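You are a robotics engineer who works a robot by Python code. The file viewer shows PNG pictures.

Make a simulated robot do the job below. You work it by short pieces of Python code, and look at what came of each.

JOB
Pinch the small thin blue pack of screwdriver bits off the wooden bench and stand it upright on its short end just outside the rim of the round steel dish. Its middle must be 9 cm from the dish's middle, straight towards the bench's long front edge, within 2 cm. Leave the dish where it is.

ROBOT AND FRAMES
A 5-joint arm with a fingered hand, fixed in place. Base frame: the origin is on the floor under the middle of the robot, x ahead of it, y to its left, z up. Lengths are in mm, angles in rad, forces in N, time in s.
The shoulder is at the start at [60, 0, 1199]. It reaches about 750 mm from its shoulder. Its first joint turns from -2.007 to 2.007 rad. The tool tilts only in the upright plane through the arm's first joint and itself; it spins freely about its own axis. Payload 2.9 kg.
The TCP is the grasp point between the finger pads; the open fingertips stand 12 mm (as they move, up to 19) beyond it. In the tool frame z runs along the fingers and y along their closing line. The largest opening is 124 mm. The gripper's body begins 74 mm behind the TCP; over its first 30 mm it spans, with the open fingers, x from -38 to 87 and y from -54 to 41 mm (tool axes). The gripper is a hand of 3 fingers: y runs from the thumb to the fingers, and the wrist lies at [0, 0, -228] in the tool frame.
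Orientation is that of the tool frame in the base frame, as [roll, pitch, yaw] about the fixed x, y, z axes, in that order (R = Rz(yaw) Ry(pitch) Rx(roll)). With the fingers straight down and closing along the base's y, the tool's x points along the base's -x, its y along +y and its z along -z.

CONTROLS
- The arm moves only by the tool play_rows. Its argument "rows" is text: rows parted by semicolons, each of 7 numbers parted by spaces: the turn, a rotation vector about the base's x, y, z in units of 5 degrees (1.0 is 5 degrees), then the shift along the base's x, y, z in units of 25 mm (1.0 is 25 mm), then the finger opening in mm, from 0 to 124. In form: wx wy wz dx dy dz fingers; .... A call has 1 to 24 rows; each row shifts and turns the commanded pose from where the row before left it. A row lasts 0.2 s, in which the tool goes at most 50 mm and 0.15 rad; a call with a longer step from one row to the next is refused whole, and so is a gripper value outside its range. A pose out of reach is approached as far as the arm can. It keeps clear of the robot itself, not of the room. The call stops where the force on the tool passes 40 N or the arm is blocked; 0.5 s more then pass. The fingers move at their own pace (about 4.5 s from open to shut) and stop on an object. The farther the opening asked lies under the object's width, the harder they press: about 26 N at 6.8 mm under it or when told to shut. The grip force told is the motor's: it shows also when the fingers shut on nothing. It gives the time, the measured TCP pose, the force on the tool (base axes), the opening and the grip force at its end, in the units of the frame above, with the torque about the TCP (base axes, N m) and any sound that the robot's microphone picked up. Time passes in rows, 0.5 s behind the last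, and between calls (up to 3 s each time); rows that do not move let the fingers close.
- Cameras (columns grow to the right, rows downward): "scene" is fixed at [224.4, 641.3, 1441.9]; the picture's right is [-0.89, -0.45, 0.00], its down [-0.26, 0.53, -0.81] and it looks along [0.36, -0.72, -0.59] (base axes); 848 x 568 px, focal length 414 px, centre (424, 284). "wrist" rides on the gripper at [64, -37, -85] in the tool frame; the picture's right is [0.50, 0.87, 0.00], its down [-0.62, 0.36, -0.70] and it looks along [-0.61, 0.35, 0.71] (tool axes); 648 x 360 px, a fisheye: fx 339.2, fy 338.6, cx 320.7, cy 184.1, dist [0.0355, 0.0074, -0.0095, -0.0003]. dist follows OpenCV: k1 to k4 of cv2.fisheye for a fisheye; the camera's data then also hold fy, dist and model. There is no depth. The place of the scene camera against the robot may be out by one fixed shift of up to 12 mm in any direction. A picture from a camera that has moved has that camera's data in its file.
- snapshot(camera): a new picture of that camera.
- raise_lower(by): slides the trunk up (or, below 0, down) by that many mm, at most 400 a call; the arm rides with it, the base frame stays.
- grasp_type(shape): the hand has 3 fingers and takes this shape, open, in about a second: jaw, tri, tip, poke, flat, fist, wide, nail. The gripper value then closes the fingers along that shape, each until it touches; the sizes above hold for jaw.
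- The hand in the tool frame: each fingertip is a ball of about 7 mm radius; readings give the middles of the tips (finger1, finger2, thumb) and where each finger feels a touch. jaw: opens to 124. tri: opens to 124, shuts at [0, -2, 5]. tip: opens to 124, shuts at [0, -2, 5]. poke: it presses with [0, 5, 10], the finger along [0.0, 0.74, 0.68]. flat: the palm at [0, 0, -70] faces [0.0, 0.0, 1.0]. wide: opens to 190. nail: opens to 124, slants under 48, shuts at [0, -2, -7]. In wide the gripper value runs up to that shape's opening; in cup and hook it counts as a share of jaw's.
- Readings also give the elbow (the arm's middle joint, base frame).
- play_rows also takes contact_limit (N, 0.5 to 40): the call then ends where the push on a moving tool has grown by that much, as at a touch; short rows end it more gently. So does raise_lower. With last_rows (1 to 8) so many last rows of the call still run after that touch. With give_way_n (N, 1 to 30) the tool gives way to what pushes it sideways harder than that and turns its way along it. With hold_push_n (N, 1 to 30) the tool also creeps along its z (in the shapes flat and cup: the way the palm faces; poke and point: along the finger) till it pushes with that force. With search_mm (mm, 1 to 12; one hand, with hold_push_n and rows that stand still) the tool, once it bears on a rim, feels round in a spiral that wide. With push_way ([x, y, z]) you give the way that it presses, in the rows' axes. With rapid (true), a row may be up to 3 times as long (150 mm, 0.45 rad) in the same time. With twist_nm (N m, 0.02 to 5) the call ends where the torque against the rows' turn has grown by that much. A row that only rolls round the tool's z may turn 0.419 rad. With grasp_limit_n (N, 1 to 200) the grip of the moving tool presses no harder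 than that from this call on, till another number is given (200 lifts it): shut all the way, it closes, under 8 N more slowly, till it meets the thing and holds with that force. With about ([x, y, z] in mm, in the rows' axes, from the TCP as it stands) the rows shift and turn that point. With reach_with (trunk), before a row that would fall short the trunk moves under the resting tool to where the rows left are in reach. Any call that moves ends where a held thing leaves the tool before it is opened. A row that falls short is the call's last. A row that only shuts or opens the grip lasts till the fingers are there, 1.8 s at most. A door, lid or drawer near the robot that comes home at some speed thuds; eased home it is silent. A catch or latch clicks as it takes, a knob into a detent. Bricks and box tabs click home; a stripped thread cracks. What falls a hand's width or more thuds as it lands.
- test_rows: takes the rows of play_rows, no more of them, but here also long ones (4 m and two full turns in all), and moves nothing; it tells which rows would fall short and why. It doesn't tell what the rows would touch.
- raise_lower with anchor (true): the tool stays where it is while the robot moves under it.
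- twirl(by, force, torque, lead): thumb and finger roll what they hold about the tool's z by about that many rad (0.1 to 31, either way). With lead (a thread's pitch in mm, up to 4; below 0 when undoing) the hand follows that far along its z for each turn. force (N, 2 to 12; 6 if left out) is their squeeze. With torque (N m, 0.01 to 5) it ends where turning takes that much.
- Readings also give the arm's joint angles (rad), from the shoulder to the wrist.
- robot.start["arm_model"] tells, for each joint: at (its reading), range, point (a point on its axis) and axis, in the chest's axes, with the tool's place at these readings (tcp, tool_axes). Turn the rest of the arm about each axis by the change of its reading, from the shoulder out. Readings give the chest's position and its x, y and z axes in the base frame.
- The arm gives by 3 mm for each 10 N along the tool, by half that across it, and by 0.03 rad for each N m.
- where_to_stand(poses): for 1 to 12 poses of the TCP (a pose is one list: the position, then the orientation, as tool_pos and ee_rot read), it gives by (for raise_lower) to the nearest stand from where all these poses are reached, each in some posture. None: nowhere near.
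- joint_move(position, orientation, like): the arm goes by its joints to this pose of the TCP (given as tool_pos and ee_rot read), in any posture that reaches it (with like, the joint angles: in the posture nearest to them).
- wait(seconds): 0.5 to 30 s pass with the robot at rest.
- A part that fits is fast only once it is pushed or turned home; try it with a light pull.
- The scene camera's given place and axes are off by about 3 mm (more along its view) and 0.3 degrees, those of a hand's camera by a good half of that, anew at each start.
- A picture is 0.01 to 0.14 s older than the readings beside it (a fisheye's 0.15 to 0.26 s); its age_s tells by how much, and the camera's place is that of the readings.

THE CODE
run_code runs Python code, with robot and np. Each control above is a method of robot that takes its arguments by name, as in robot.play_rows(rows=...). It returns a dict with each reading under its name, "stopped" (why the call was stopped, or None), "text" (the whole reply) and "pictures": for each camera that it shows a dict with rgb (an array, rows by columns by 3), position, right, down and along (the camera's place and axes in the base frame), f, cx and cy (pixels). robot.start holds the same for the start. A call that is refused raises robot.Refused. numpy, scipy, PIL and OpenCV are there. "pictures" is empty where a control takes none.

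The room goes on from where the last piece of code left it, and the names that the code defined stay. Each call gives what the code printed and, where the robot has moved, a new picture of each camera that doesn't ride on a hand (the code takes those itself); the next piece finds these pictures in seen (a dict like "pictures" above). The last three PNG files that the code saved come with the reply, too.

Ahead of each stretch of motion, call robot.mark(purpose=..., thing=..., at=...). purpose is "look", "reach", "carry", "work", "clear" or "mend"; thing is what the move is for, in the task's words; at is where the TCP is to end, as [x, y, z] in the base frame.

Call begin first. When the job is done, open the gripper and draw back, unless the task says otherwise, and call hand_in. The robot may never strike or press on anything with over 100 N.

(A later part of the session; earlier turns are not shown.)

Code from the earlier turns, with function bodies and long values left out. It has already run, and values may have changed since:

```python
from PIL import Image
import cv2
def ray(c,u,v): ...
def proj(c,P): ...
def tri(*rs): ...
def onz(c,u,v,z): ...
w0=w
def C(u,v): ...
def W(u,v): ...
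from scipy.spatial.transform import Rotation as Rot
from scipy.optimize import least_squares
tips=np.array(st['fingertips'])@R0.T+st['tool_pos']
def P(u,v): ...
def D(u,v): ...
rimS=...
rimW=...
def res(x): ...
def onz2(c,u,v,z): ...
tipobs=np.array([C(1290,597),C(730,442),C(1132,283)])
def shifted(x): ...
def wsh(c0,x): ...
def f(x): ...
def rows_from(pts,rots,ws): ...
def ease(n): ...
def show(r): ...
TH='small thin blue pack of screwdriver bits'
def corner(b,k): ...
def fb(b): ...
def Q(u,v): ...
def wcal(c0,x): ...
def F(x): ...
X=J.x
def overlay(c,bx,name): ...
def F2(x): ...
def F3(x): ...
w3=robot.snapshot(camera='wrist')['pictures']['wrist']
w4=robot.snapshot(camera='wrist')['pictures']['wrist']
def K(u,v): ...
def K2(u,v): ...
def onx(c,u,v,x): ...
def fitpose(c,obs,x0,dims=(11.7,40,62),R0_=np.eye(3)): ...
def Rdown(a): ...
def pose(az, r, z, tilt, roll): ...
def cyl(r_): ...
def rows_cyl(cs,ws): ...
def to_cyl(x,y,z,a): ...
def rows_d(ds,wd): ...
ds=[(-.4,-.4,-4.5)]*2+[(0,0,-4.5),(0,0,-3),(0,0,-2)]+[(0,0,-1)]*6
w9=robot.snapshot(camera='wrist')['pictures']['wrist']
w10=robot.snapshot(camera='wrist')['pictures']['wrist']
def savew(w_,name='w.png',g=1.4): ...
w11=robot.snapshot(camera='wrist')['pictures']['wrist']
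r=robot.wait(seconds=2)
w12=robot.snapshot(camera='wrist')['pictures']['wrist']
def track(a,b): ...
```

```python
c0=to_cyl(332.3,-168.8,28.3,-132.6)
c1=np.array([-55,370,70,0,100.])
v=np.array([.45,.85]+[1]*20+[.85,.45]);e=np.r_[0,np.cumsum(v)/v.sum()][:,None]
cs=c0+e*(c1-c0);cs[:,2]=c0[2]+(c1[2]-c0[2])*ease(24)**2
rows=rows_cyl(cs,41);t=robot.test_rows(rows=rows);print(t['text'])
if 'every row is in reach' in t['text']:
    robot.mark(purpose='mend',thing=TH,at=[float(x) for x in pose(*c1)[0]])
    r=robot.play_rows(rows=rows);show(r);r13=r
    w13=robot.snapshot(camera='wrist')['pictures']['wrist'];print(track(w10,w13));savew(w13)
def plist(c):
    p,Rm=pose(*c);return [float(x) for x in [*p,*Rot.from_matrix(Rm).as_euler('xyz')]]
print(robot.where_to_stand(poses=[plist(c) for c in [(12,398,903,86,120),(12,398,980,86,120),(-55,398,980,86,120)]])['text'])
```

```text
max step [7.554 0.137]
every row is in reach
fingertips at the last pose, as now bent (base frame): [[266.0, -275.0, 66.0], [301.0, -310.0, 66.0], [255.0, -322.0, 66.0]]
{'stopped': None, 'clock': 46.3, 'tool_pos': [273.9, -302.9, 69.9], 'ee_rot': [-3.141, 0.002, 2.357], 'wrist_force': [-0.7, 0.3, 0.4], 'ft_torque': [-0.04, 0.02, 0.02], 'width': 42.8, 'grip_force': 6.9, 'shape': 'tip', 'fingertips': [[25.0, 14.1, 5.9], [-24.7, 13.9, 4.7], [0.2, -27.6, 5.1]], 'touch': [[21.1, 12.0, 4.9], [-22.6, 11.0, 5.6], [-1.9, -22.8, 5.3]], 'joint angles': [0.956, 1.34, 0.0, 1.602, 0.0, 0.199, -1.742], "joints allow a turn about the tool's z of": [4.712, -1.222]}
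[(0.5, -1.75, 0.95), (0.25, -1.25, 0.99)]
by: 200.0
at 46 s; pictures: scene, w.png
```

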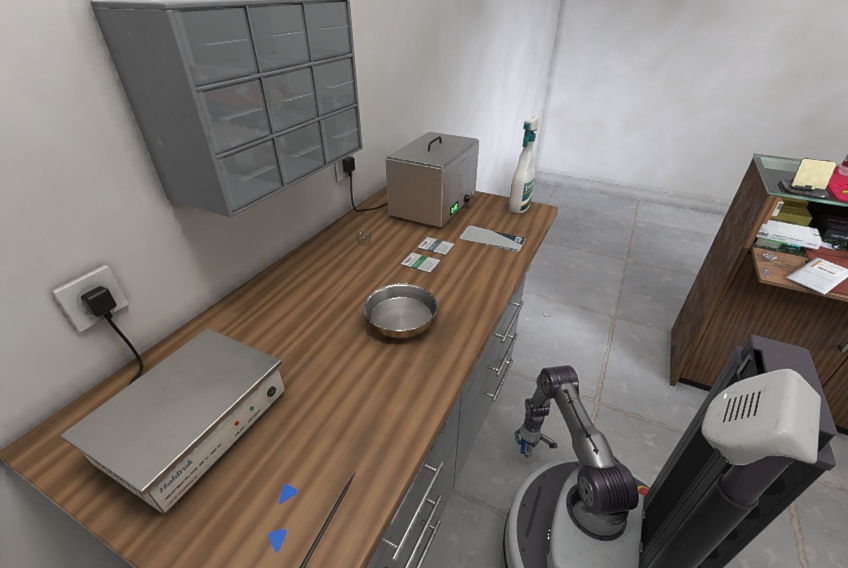

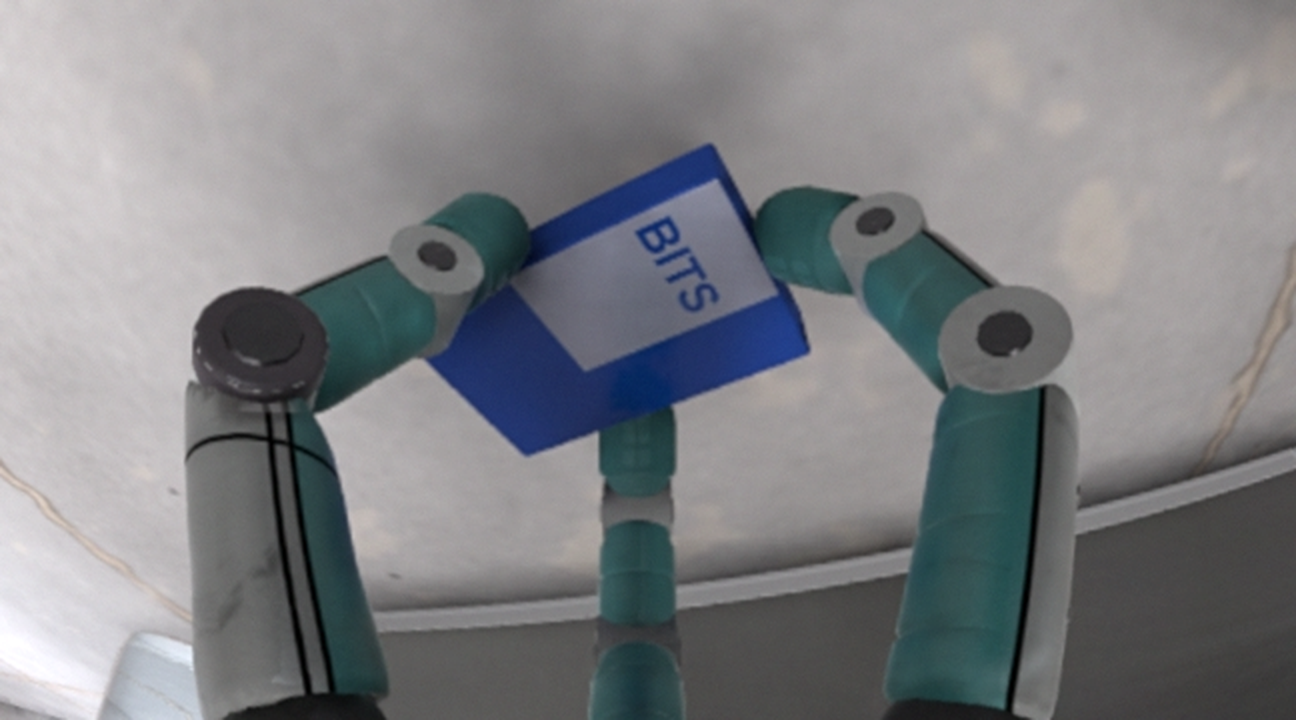

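```python
cUp=np.array([-55,395,955,86,120.])
robot.mark(purpose='carry',thing=TH,at=[450,81,907])
r=robot.raise_lower(by=260);show(r)
if not r['stopped']:
    c0=np.array([-55,370,330,0,100.])
    v=np.sin(np.linspace(0,np.pi,26))[1:-1]**.6;e=np.r_[0,np.cumsum(v)/v.sum()][:,None]
    rows=rows_cyl(c0+e*(cUp-c0),41);t=robot.test_rows(rows=rows);print(t['text'])
    if 'every row is in reach' in t['text']:
        r=robot.play_rows(rows=rows);show(r);r14=r;print(cyl(r),r['chest position'])
    w14=robot.snapshot(camera='wrist')['pictures']['wrist'];print(track(w13,w14));savew(w14,g=1)
```

```text
{'stopped': None, 'clock': 50.1, 'tool_pos': [273.4, -303.4, 329.5], 'ee_rot': [-3.141, 0.002, 2.357], 'wrist_force': [-0.1, 0.7, 0.2], 'ft_torque': [-0.02, -0.02, -0.02], 'width': 42.7, 'grip_force': 6.6, 'shape': 'tip', 'fingertips': [[25.0, 14.1, 5.9], [-24.7, 13.9, 4.7], [0.2, -27.6, 5.1]], 'touch': [[21.0, 11.9, 5.4], [-22.8, 10.4, 5.2], [-1.6, -23.2, 5.3]], 'joint angles': [0.956, 1.34, 0.0, 1.6, 0.0, 0.201, -1.742]}
max step [34.334  0.085]
every row is in reach
fingertips at the last pose, as now bent (base frame): [[290.0, -326.0, 927.0], [312.0, -314.0, 970.0], [272.0, -342.0, 969.0]]
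{'stopped': None, 'clock': 56.1, 'tool_pos': [288.3, -324.4, 955.5], 'ee_rot': [-1.71, 1.043, -2.648], 'wrist_force': [-0.4, -0.4, -0.5], 'ft_torque': [0.0, 0.02, -0.03], 'width': 43.3, 'grip_force': 6.9, 'shape': 'tip', 'fingertips': [[25.0, 14.1, 5.9], [-24.7, 13.9, 4.7], [0.2, -27.6, 5.1]], 'touch': [[21.5, 12.4, 5.7], [-22.8, 11.4, 5.0], [-3.1, -23.3, 5.0]], 'joint angles': [0.956, -0.29, 0.0, 2.264, 0.0, -0.332, -2.094], "joints allow a turn about the tool's z of": [5.061, -0.873]}
[-54.92272181 396.39399592 955.5         85.99283792 120.00615906] [-0.9, 0.6, 738.5]
[(0.25, 1.0, 0.97), (0.0, 0.5, 0.99)]
at 56 s; pictures: scene, w.png
```

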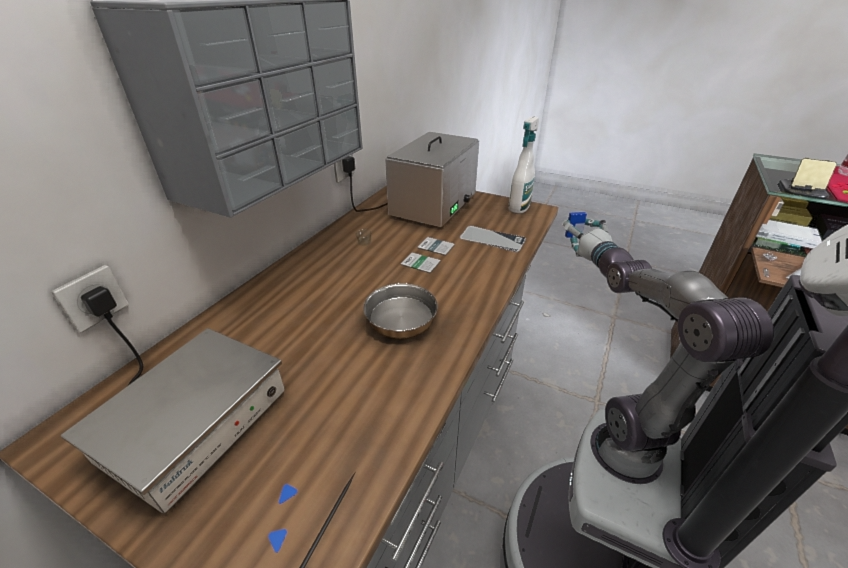

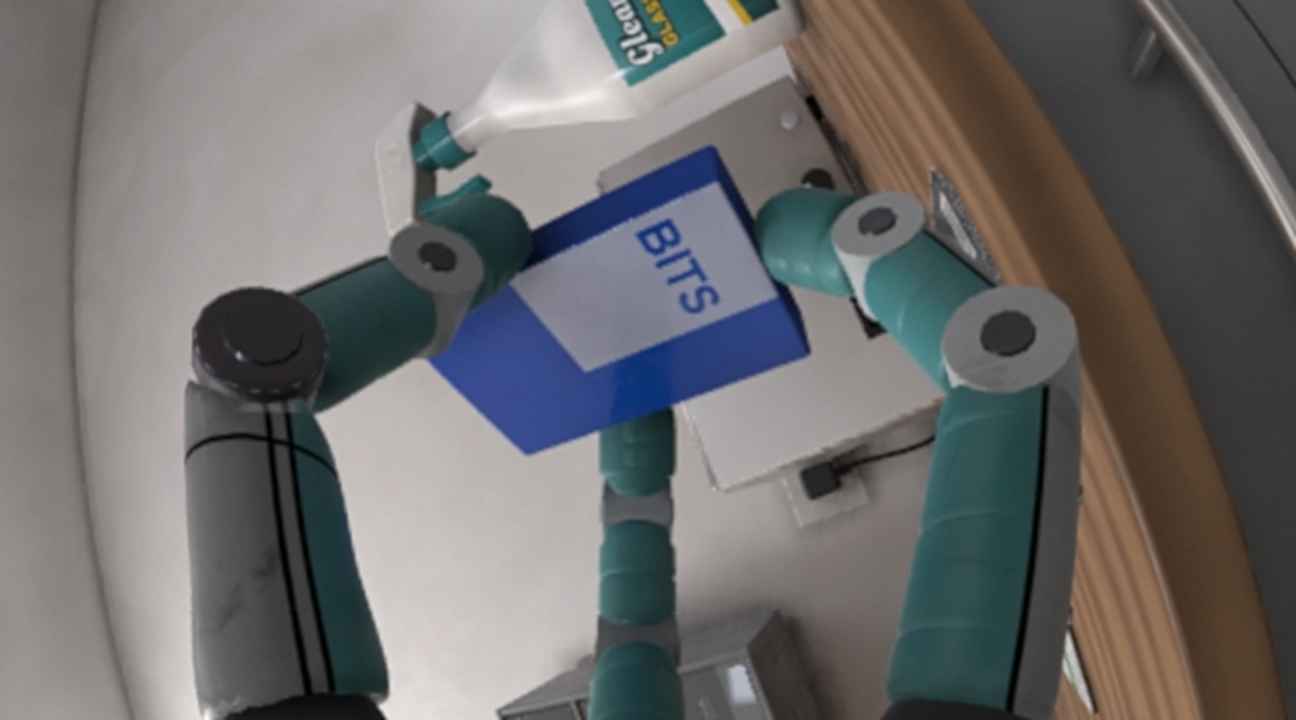

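```python
cH=np.array([11.8,399,932,86,-60.])
dr=np.array([7,13,18,20,19,15,10,8.2,8.1,8,7.6,7.2,6.8,6.3,5.8,5.4,5,4.4,3.6,2.6,1.6,.9,.4,.1]);dr*=180/dr.sum()
e=np.r_[np.zeros(7),ease(17)]
cs=cUp+e[:,None]*(cH-cUp);cs[:,4]=120-np.r_[0,np.cumsum(dr)];cs[:,2]=955+(932-955)*e**3
rows=rows_cyl(cs,41)
# lowest point of the hand camera wherever it is over the bench
for c in cs:
    p,Rm=pose(*c);q=np.array([[x,y,z] for x in(45,87) for y in(-60,-15) for z in(-105,-70)])@Rm.T+p
    if q[:,0].max()>350:print(c.round(0),q[:,0].max().round(0),q[:,2].min().round(0))
t=robot.test_rows(rows=rows);print(t['text'])
print([round(np.linalg.norm(np.radians(5*np.array(x.split()[:3],float))),3) for x in rows.split(';')])
```

```text
max step [40.805  0.341]
[-46. 396. 955.  86. -11.] 355.0 910.0
[-41. 396. 955.  86. -18.] 371.0 917.0
[-36. 396. 954.  86. -25.] 385.0 924.0
[-30. 396. 954.  86. -31.] 395.0 930.0
[-25. 397. 953.  86. -37.] 402.0 936.0
[-19. 397. 951.  86. -42.] 405.0 941.0
[-13. 398. 949.  86. -47.] 404.0 946.0
[ -7. 398. 947.  86. -51.] 401.0 949.0
[ -2. 398. 944.  86. -55.] 395.0 950.0
[  2. 398. 940.  86. -57.] 391.0 950.0
[  6. 399. 937.  86. -59.] 386.0 949.0
[  9. 399. 935.  86. -60.] 382.0 948.0
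[ 11. 399. 933.  86. -60.] 379.0 946.0
[ 12. 399. 932.  86. -60.] 378.0 946.0
every row is in reach
fingertips at the last pose, as now bent (base frame): [[459.0, 84.0, 961.0], [461.0, 58.0, 918.0], [451.0, 105.0, 919.0]]
[np.float64(0.12), np.float64(0.222), np.float64(0.307), np.float64(0.341), np.float64(0.324), np.float64(0.256), np.float64(0.171), np.float64(0.14), np.float64(0.14), np.float64(0.143), np.float64(0.142), np.float64(0.142), np.float64(0.142), np.float64(0.14), np.float64(0.137), np.float64(0.133), np.float64(0.128), np.float64(0.118), np.float64(0.105), np.float64(0.089), np.float64(0.071), np.float64(0.053), np.float64(0.033), np.float64(0.012)]
at 56 s; pictures: scene
```

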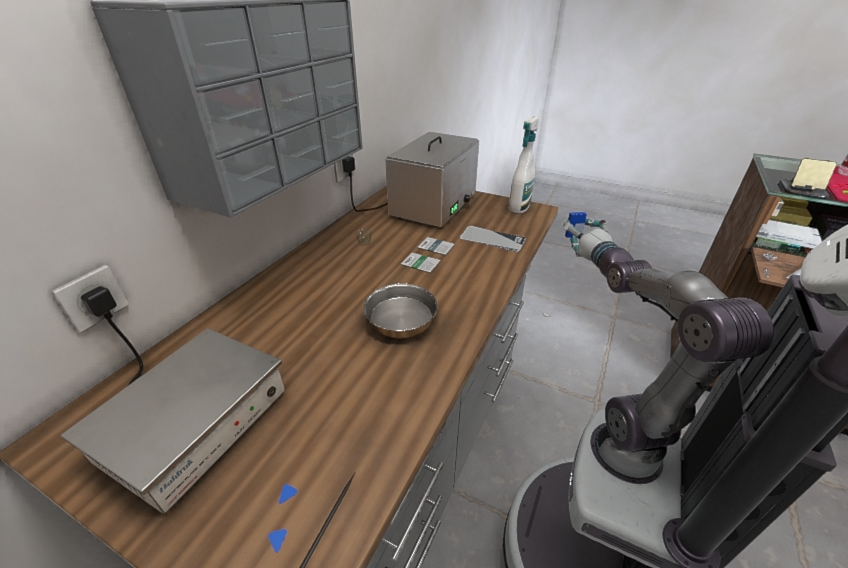

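```python
robot.mark(purpose='carry',thing=TH,at=[451,82,907])
r=robot.play_rows(rows=rows);show(r);r15=r;print(cyl(r),r['chest position'])
w15=robot.snapshot(camera='wrist')['pictures']['wrist'];print(track(w13,w15));savew(w15,g=1)
s15=robot.snapshot(camera='scene')['pictures']['scene']
def saves(s_):Image.fromarray(s_['rgb']).crop((355,265,535,385)).resize((1440,960),Image.BICUBIC).save('crop.png')
saves(s15)
```

```text
{'stopped': None, 'clock': 62.2, 'tool_pos': [452.0, 82.1, 932.5], 'ee_rot': [1.707, -1.04, 1.656], 'wrist_force': [-0.3, -0.4, -0.4], 'ft_torque': [-0.02, 0.01, -0.02], 'width': 43.4, 'grip_force': 7.4, 'shape': 'tip', 'fingertips': [[25.0, 14.0, 4.5], [-24.7, 13.9, 4.7], [0.2, -27.6, 5.1]], 'touch': [[20.8, 12.2, 3.6], [-22.3, 10.5, 5.0], [-2.3, -23.5, 4.6]], 'joint angles': [-0.204, -0.244, 0.0, 2.334, 0.0, -0.449, 1.045], "joints allow a turn about the tool's z of": [1.92, -4.014]}
[ 11.84365885 400.01582469 932.5         86.05857614 -59.83483133] [-0.8, 0.9, 738.5]
[(0.25, 1.0, 0.96), (0.0, 0.5, 0.99)]
at 62 s; pictures: scene, w.png, crop.png
```

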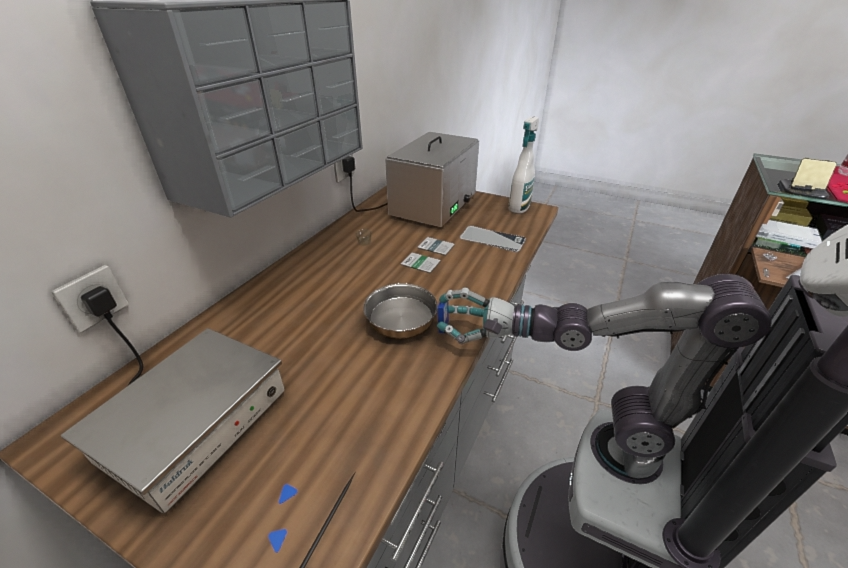

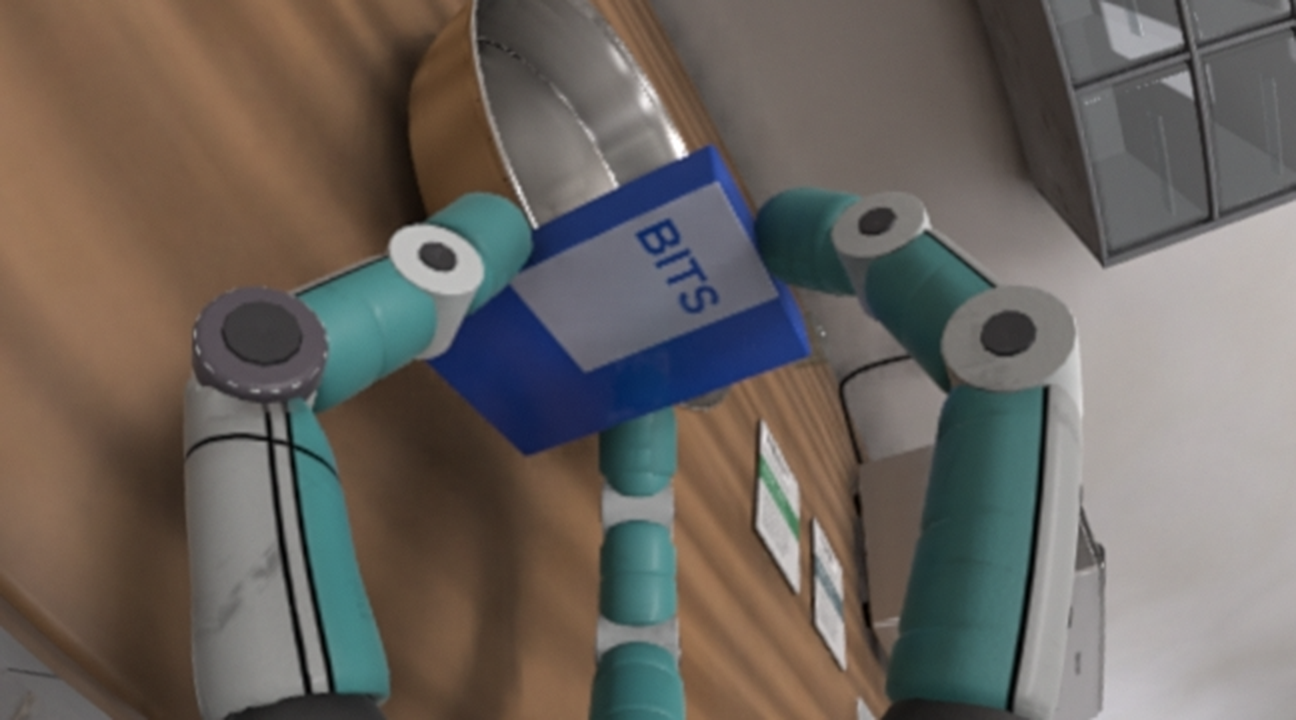

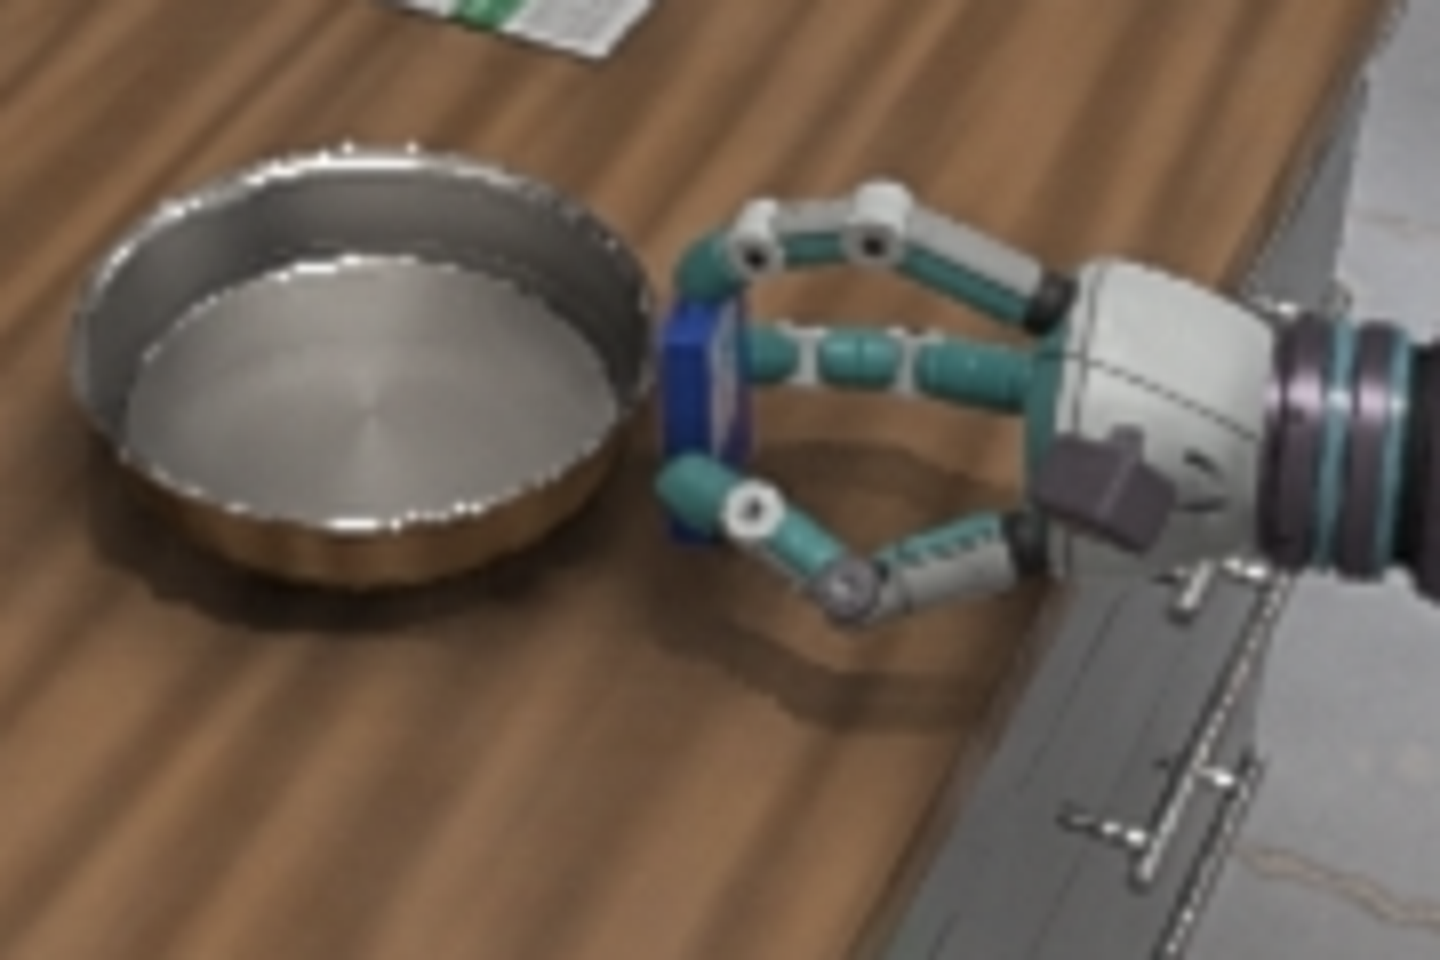

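```python
rim15=[W(*p) for p in [(475,8),(476,60),(483,105),(499,155),(520,200),(534,225),(598,14),(625,55),(660,105),(686,148)]]
rim4=[W(*p) for p in [(1047,5),(1055,50),(1078,105),(1115,148),(1160,173),(1200,178),(1245,166),(1290,141)]]
card={'s':[C(545,434),C(364,381),C(603,362)],'w0':[W(85,171),W(87,257),W(24,148)],'w15':[W(756,506),W(761,420),W(798,595)],'w3':[W(1157,313),W(1236,398),W(1030,424)]}
R15=Rot.from_euler('xyz',r15['ee_rot']).as_matrix();tips15=np.array(r15['fingertips'])@R15.T+r15['tool_pos']
def S8(u,v):return 355+(u+.5)/8-.5,265+(v+.5)/8-.5
def G(x):
    cams={'s':shifted(x)}
    for i,(n,c) in enumerate((('w0',w0),('w3',w3),('w4',w4),('w15',w15))):
        cams[n]=wcal(c,x[7:13]);cams[n]['position']=cams[n]['position']+x[23+3*i:26+3*i]
    o=[]
    P3=np.c_[x[17:23].reshape(3,2),[x[3]+1]*3]
    for n,L in card.items():o+=list((proj(cams[n],P3)-np.array(L)).ravel()/0.8)
    th=np.linspace(0,2*np.pi,1500);ring=np.stack([x[13]+x[16]*np.cos(th),x[14]+x[16]*np.sin(th),0*th+x[15]],1)
    for n,L in(('s',rimS),('w0',rimW),('w4',rim4),('w15',rim15)):
        uv=proj(cams[n],ring)
        for p in L:
            i=min(np.argmin(((uv-p)**2).sum(1)),1498);tt=uv[i+1]-uv[i];tt/=np.linalg.norm(tt);d=p-uv[i];o.append((tt[0]*d[1]-tt[1]*d[0])/1.0)
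    o+=list((proj(cams['s'],tips)-tipobs).ravel()/1.2)+list((proj(cams['s'],tips15[[0,2]])-np.array([S8(706,272),S8(688,486)])).ravel()/1.2)
    return o+list(x[:3]/7)+list(x[4:7]/0.004)+list(x[7:10]/1.5)+list(x[10:13]/0.003)+list(x[23:]/1.0)
x0=list(X[:13])+[551,83,910,73,573,-100,656,-100,575,-160]+[0]*12
J2=least_squares(G,x0,x_scale=[1]*4+[.001]*3+[1]*3+[.001]*3+[1]*22);Y=J2.x
print('Z',Y[3],'dish',Y[13:17],'scene',Y[:3],'wrist',Y[7:13],np.abs(J2.fun).max(),Y[23:].round(1))
a15=wcal(w15,Y[7:13])
o15={(-1,1,1):W(719,182),(1,1,1):W(712,145),(-1,-1,1):W(810,354),(-1,-1,0):W(527,456)}
def g2(x):
    Rm=Rot.from_euler('z',np.radians(11.8)).as_matrix()@Rot.from_rotvec(x[3:6]).as_matrix()
    cn=lambda k:x[:3]+Rm@(np.array([k[0]*11.8,k[1]*39.6,(2*k[2]-1)*61.5])/2)
    o=[proj(a15,cn(k))[0]-p for k,p in o15.items()]
    for k1,k2,p in(((-1,-1,0),(-1,1,0),W(428,360)),((-1,1,1),(-1,1,0),W(513,281)),((1,1,1),(1,1,0),W(540,226))):
        oo,d=ray(a15,*p);n=np.cross(cn(k1)-oo,cn(k2)-oo);o.append([339*d@n/np.linalg.norm(n)])
    return np.concatenate(o)
j=least_squares(g2,[458,83,925,0,0,0]);print('pack',j.x[:3],np.degrees(j.x[3:]),np.abs(j.fun).max())
print('edge',[onz(a15,*W(*p),Y[3]-3) for p in[(5,585),(140,715)]],[onz(shifted(Y),*p,Y[3]-3) for p in [(370,562),(420,465),(458,392),(500,315),(520,277),(556,212)]])
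```

```text
Z 871.744100634993 dish [553.99890925  81.97096988 910.13668486  73.86622318] scene [-6.01321221  0.48572815 -3.21032639] wrist [ 1.44991831  1.27880264  0.28179996 -0.00025581 -0.00257836  0.00146646] 6.746708427429198 [-0.2  0.4 -0.8  0.4  0.5  0.6 -0.2 -0.7 -0.1 -0.5 -0.4  0.1]
pack [458.1790239   80.58631756 924.34819533] [1.36266186 3.83918708 1.12373813] 1.146836693205826
edge [array([376.6, 116.9, 868.7]), array([374.9,  90.1, 868.7])] [array([370.6, 485.9, 868.7]), array([373.5, 347.1, 868.7]), array([376.1, 199.1, 868.7]), array([376.3, -29.2, 868.7]), array([ 378. , -185.1,  868.7]), array([ 377.4, -573.7,  868.7])]
at 62 s; pictures: none, as the robot has not moved
```

```python
dz=np.r_[0,np.cumsum([2,4,4,4,2.5,1.5]+[.8]*14)]
e=np.minimum(1,dz/16.5)[:,None]
cT=np.array([11.9,402,932,87,-59.])
cs=cH+e*(cT-cH);cs[:,2]=932-dz
rows=rows_cyl(cs,41);t=robot.test_rows(rows=rows);print(t['text'])
if 'every row is in reach' in t['text']:
    robot.mark(purpose='carry',thing=TH,at=[454.8,83,910])
    r=robot.play_rows(rows=rows,contact_limit=1.5);show(r);r16=r;print(cyl(r))
    w16=robot.snapshot(camera='wrist')['pictures']['wrist'];print(track(w15,w16));savew(w16,g=1)
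    saves(robot.snapshot(camera='scene')['pictures']['scene'])
```

```text
max step [4.069 0.006]
every row is in reach
fingertips at the last pose, as now bent (base frame): [[460.0, 85.0, 932.0], [464.0, 60.0, 889.0], [454.0, 107.0, 889.0]]
{'stopped': "stopped in row 16: the force on the tool changed by as much as was asked; the commanded pose now lies on the row's line, as far along as the tool got", 'clock': 65.9, 'tool_pos': [455.4, 84.3, 908.1], 'ee_rot': [1.679, -1.024, 1.683], 'wrist_force': [0.4, 0.1, 1.8], 'ft_torque': [0.02, -0.04, -0.01], 'width': 43.1, 'grip_force': 7.0, 'shape': 'tip', 'fingertips': [[24.9, 14.4, 4.9], [-24.7, 13.9, 4.7], [0.2, -27.6, 5.1]], 'touch': [[20.4, 11.7, 5.1], [-22.9, 11.3, 5.0], [-2.3, -23.3, 4.7]], 'joint angles': [-0.206, -0.19, 0.0, 2.416, 0.0, -0.6, 1.028], "joints allow a turn about the tool's z of": [1.92, -4.014], 'stopped in row 16': "the force on the tool changed by as much as was asked; the commanded pose now lies on the row's line, as far along as the tool got"}
[ 12.05016122 403.79759781 908.1         86.78103341 -58.83751755]
[(0.5, -0.75, 0.98), (0.5, -0.5, 1.0)]
at 66 s; pictures: scene, w.png, crop.png
```

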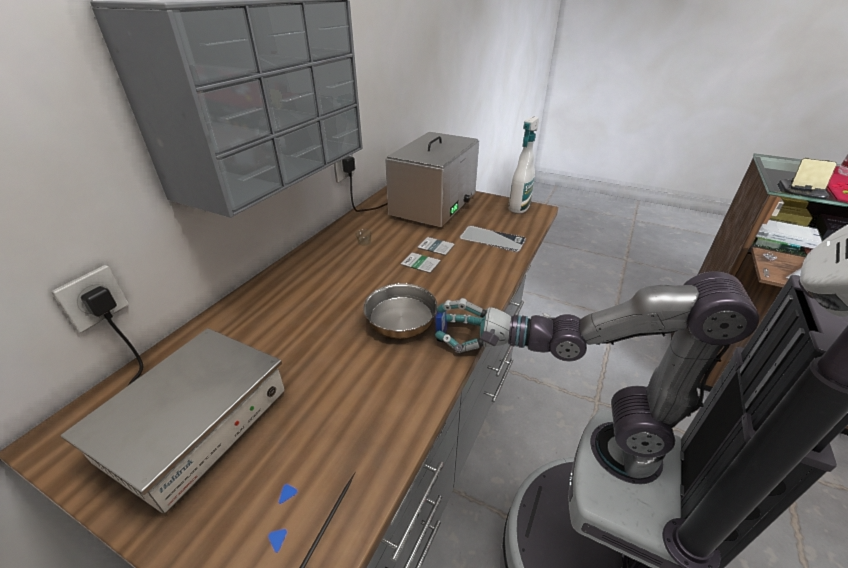

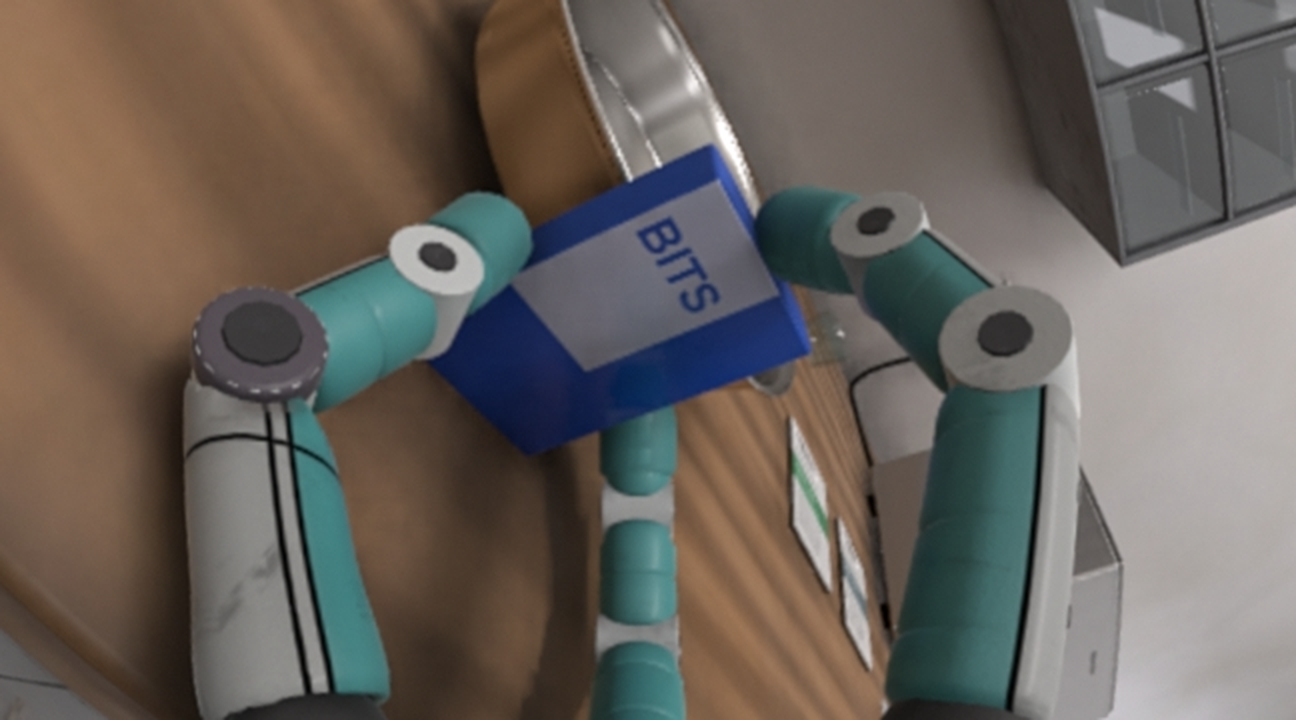

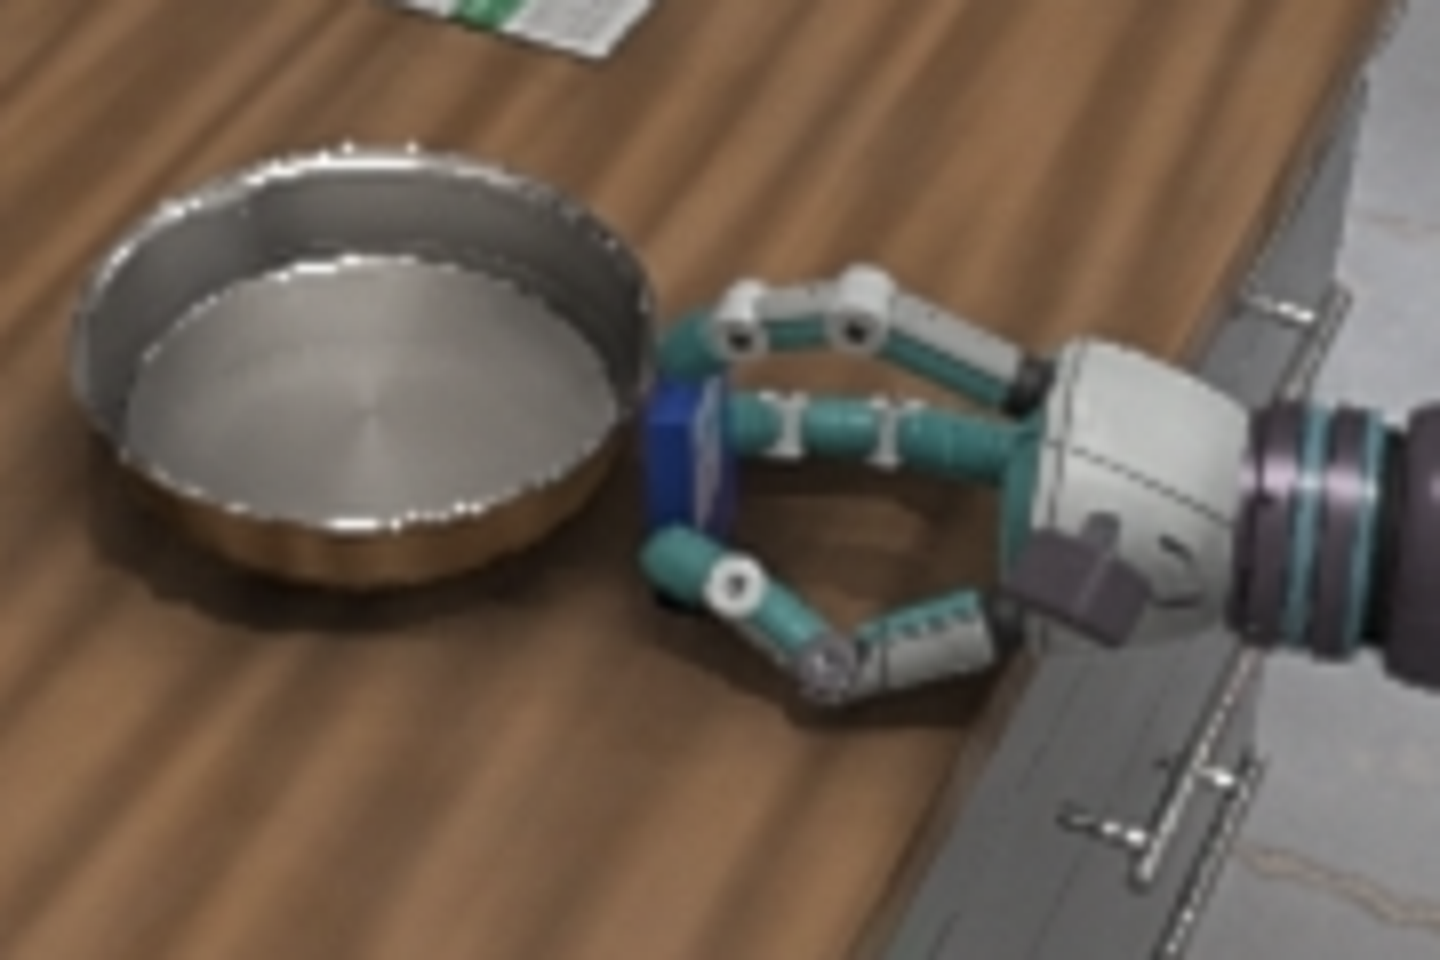

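```python
robot.mark(purpose='clear',thing=TH,at=[455.4,84.3,908.1])
r=robot.play_rows(rows='; '.join(f'0 0 0 0 0 0 {x}' for x in(45,48.5,52,56,60)));show(r);r17=r
w17=robot.snapshot(camera='wrist')['pictures']['wrist'];print(track(w16,w17));savew(w17,g=1)
saves(robot.snapshot(camera='scene')['pictures']['scene'])
```

```text
{'stopped': None, 'clock': 67.9, 'tool_pos': [455.5, 84.4, 908.0], 'ee_rot': [1.679, -1.024, 1.683], 'wrist_force': [0.2, -0.6, -0.9], 'mean force': [0.05, 0.02, 0.33], 'ft_torque': [0.03, 0.01, 0.01], 'width': 59.5, 'grip_force': 0.0, 'shape': 'tip', 'fingertips': [[31.4, 18.2, 5.1], [-31.2, 18.2, 4.8], [0.1, -37.4, 4.3]], 'joint angles': [-0.206, -0.188, 0.0, 2.416, 0.0, -0.6, 1.028], "joints allow a turn about the tool's z of": [1.92, -4.014]}
[(-1.25, 6.0, 0.98), (-1.5, 3.5, 0.99)]
at 68 s; pictures: scene, w.png, crop.png
```

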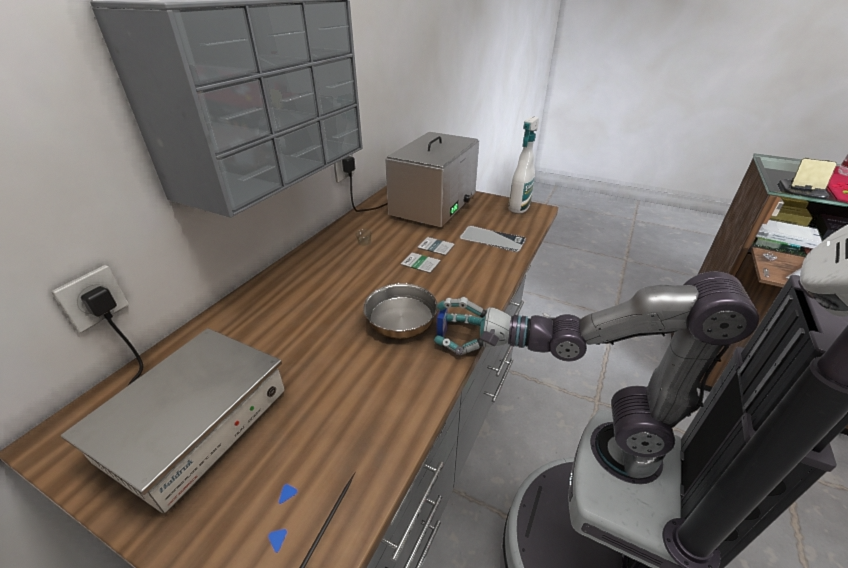

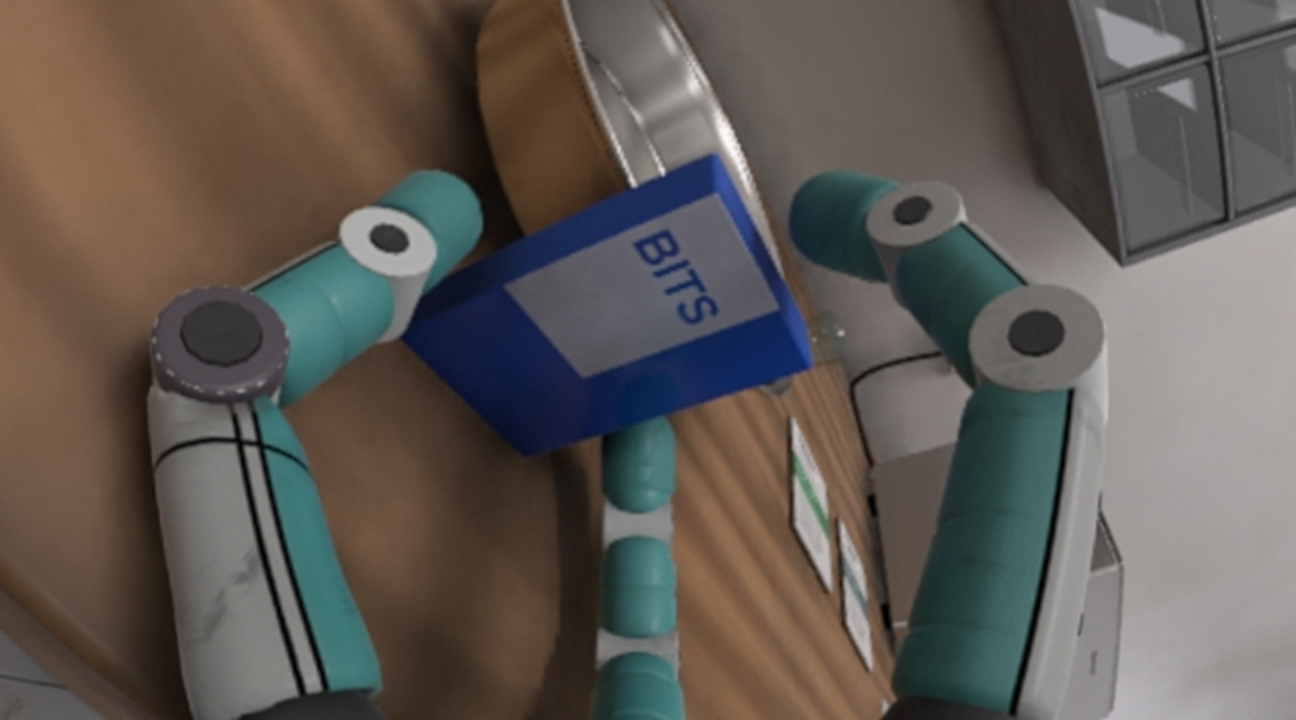

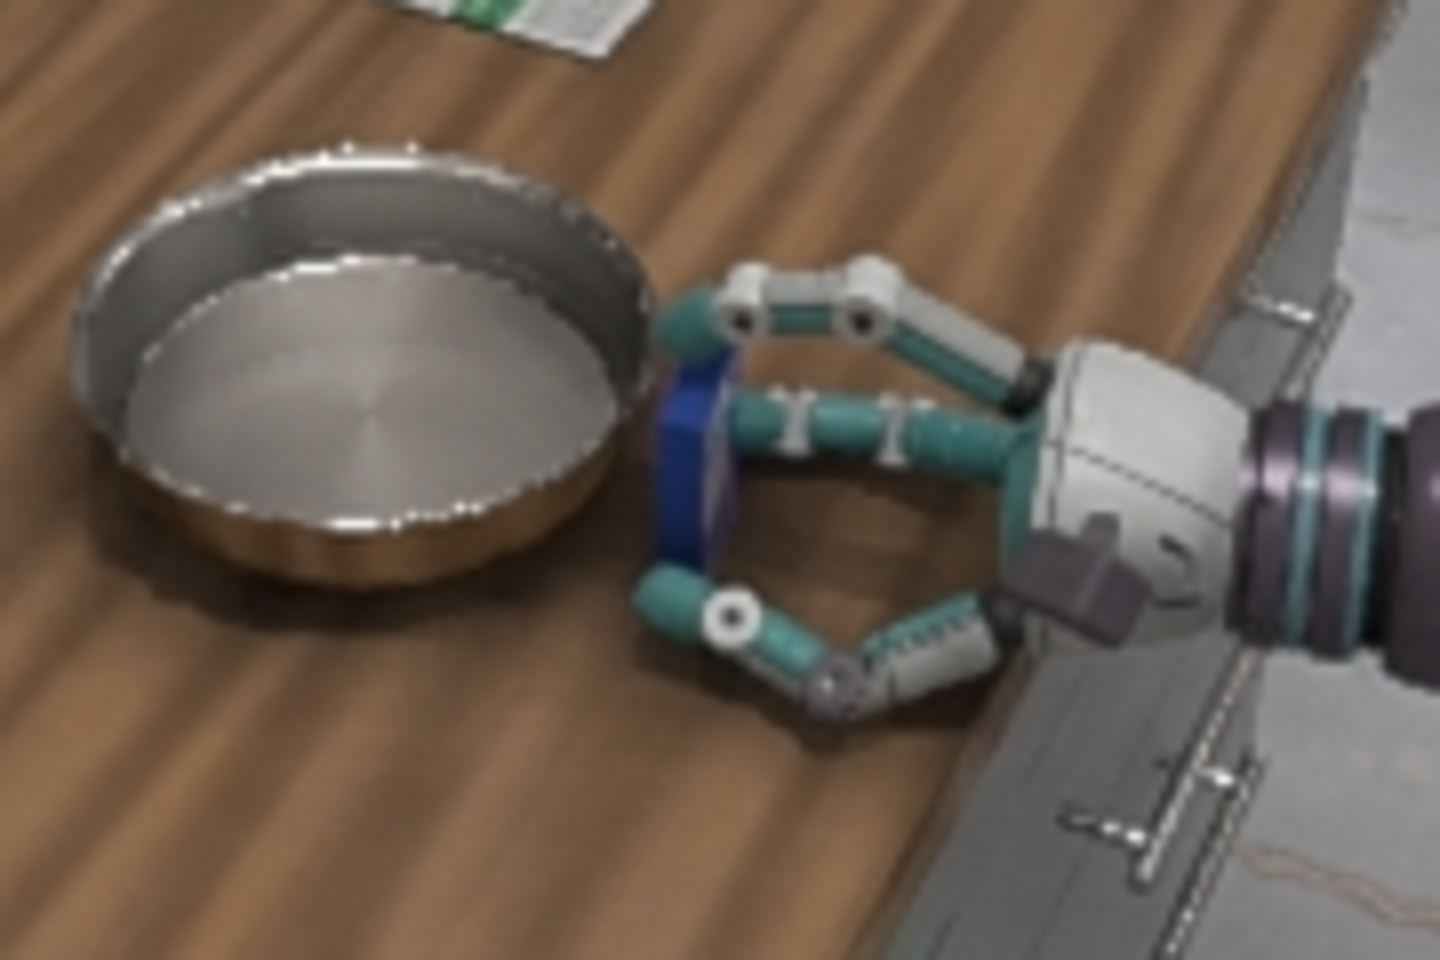

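```python
c0=np.array([11.9,402,907.8,87,-59.]);c1=np.array([11.9,335,1015,55,-59.])
e=ease(14)[:,None]
ws=[60]*4+list(np.linspace(65,100,11))
rows=rows_cyl(c0+e*(c1-c0),ws);t=robot.test_rows(rows=rows);print(t['text'])
if 'every row is in reach' in t['text']:
    robot.mark(purpose='clear',thing=TH,at=[float(x) for x in pose(*c1)[0]])
    r=robot.play_rows(rows=rows);show(r)
    w18=robot.snapshot(camera='wrist')['pictures']['wrist'];savew(w18,g=1)
    s18=robot.snapshot(camera='scene')['pictures']['scene'];saves(s18)
```

```text
max step [13.452  0.059]
would fall short: row 5, 6, 7, 8, 9, 10, 11, 12, 13 (row 5: joint 2 at its end (1 is at the shoulder); short by 8.0 mm and 0.035 rad; another posture of the arm reaches the last pose; with reach_with the robot looks for a place from which the rows are in reach)
fingertips at the last pose, as now bent (base frame): [[413.0, 75.0, 1042.0], [390.0, 37.0, 999.0], [376.0, 99.0, 997.0]]
at 68 s; pictures: scene
```

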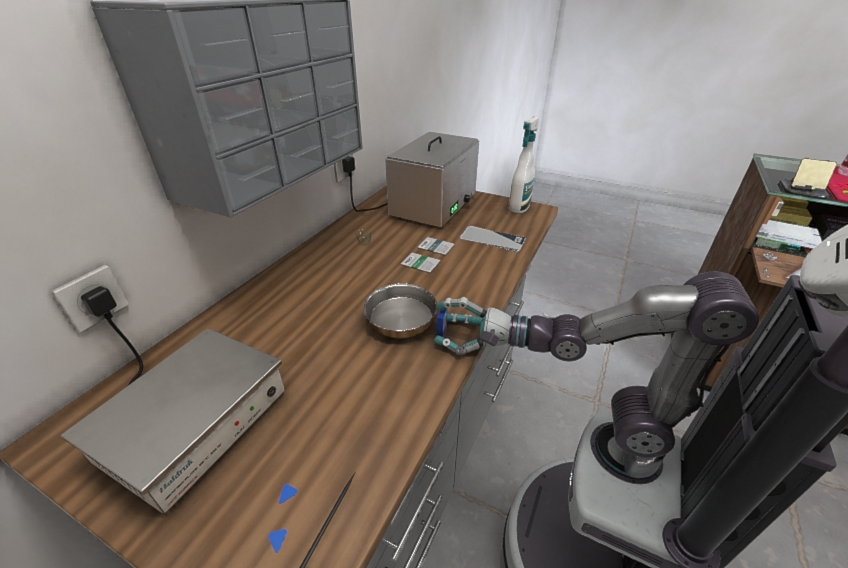

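```python
c1=np.array([11.9,355,1025,52,-59.])
cs=c0+e*(c1-c0);cs[:,1]=c0[1]+(c1[1]-c0[1])*e[:,0]**2
rows=rows_cyl(cs,ws);t=robot.test_rows(rows=rows);print(t['text'])
if 'every row is in reach' in t['text']:
    robot.mark(purpose='clear',thing=TH,at=[float(x) for x in pose(*c1)[0]])
    r=robot.play_rows(rows=rows);show(r)
    w18=robot.snapshot(camera='wrist')['pictures']['wrist'];savew(w18,g=1)
    s18=robot.snapshot(camera='scene')['pictures']['scene'];saves(s18)
```

```text
max step [13.644  0.065]
every row is in reach
fingertips at the last pose, as now bent (base frame): [[434.0, 79.0, 1051.0], [409.0, 41.0, 1009.0], [395.0, 103.0, 1008.0]]
{'stopped': None, 'clock': 71.1, 'tool_pos': [408.7, 73.3, 1025.7], 'ee_rot': [2.558, -0.738, 0.981], 'wrist_force': [-0.1, 0.0, 0.6], 'ft_torque': [-0.02, 0.01, -0.01], 'width': 97.5, 'grip_force': 0.0, 'shape': 'tip', 'fingertips': [[49.1, 28.3, 5.0], [-48.9, 28.4, 4.8], [0.3, -55.6, 4.1]], 'joint angles': [-0.206, -0.143, 0.0, 1.237, 0.0, 1.143, 1.026], "joints allow a turn about the tool's z of": [1.92, -4.014]}
at 71 s; pictures: scene, w.png, crop.png
```

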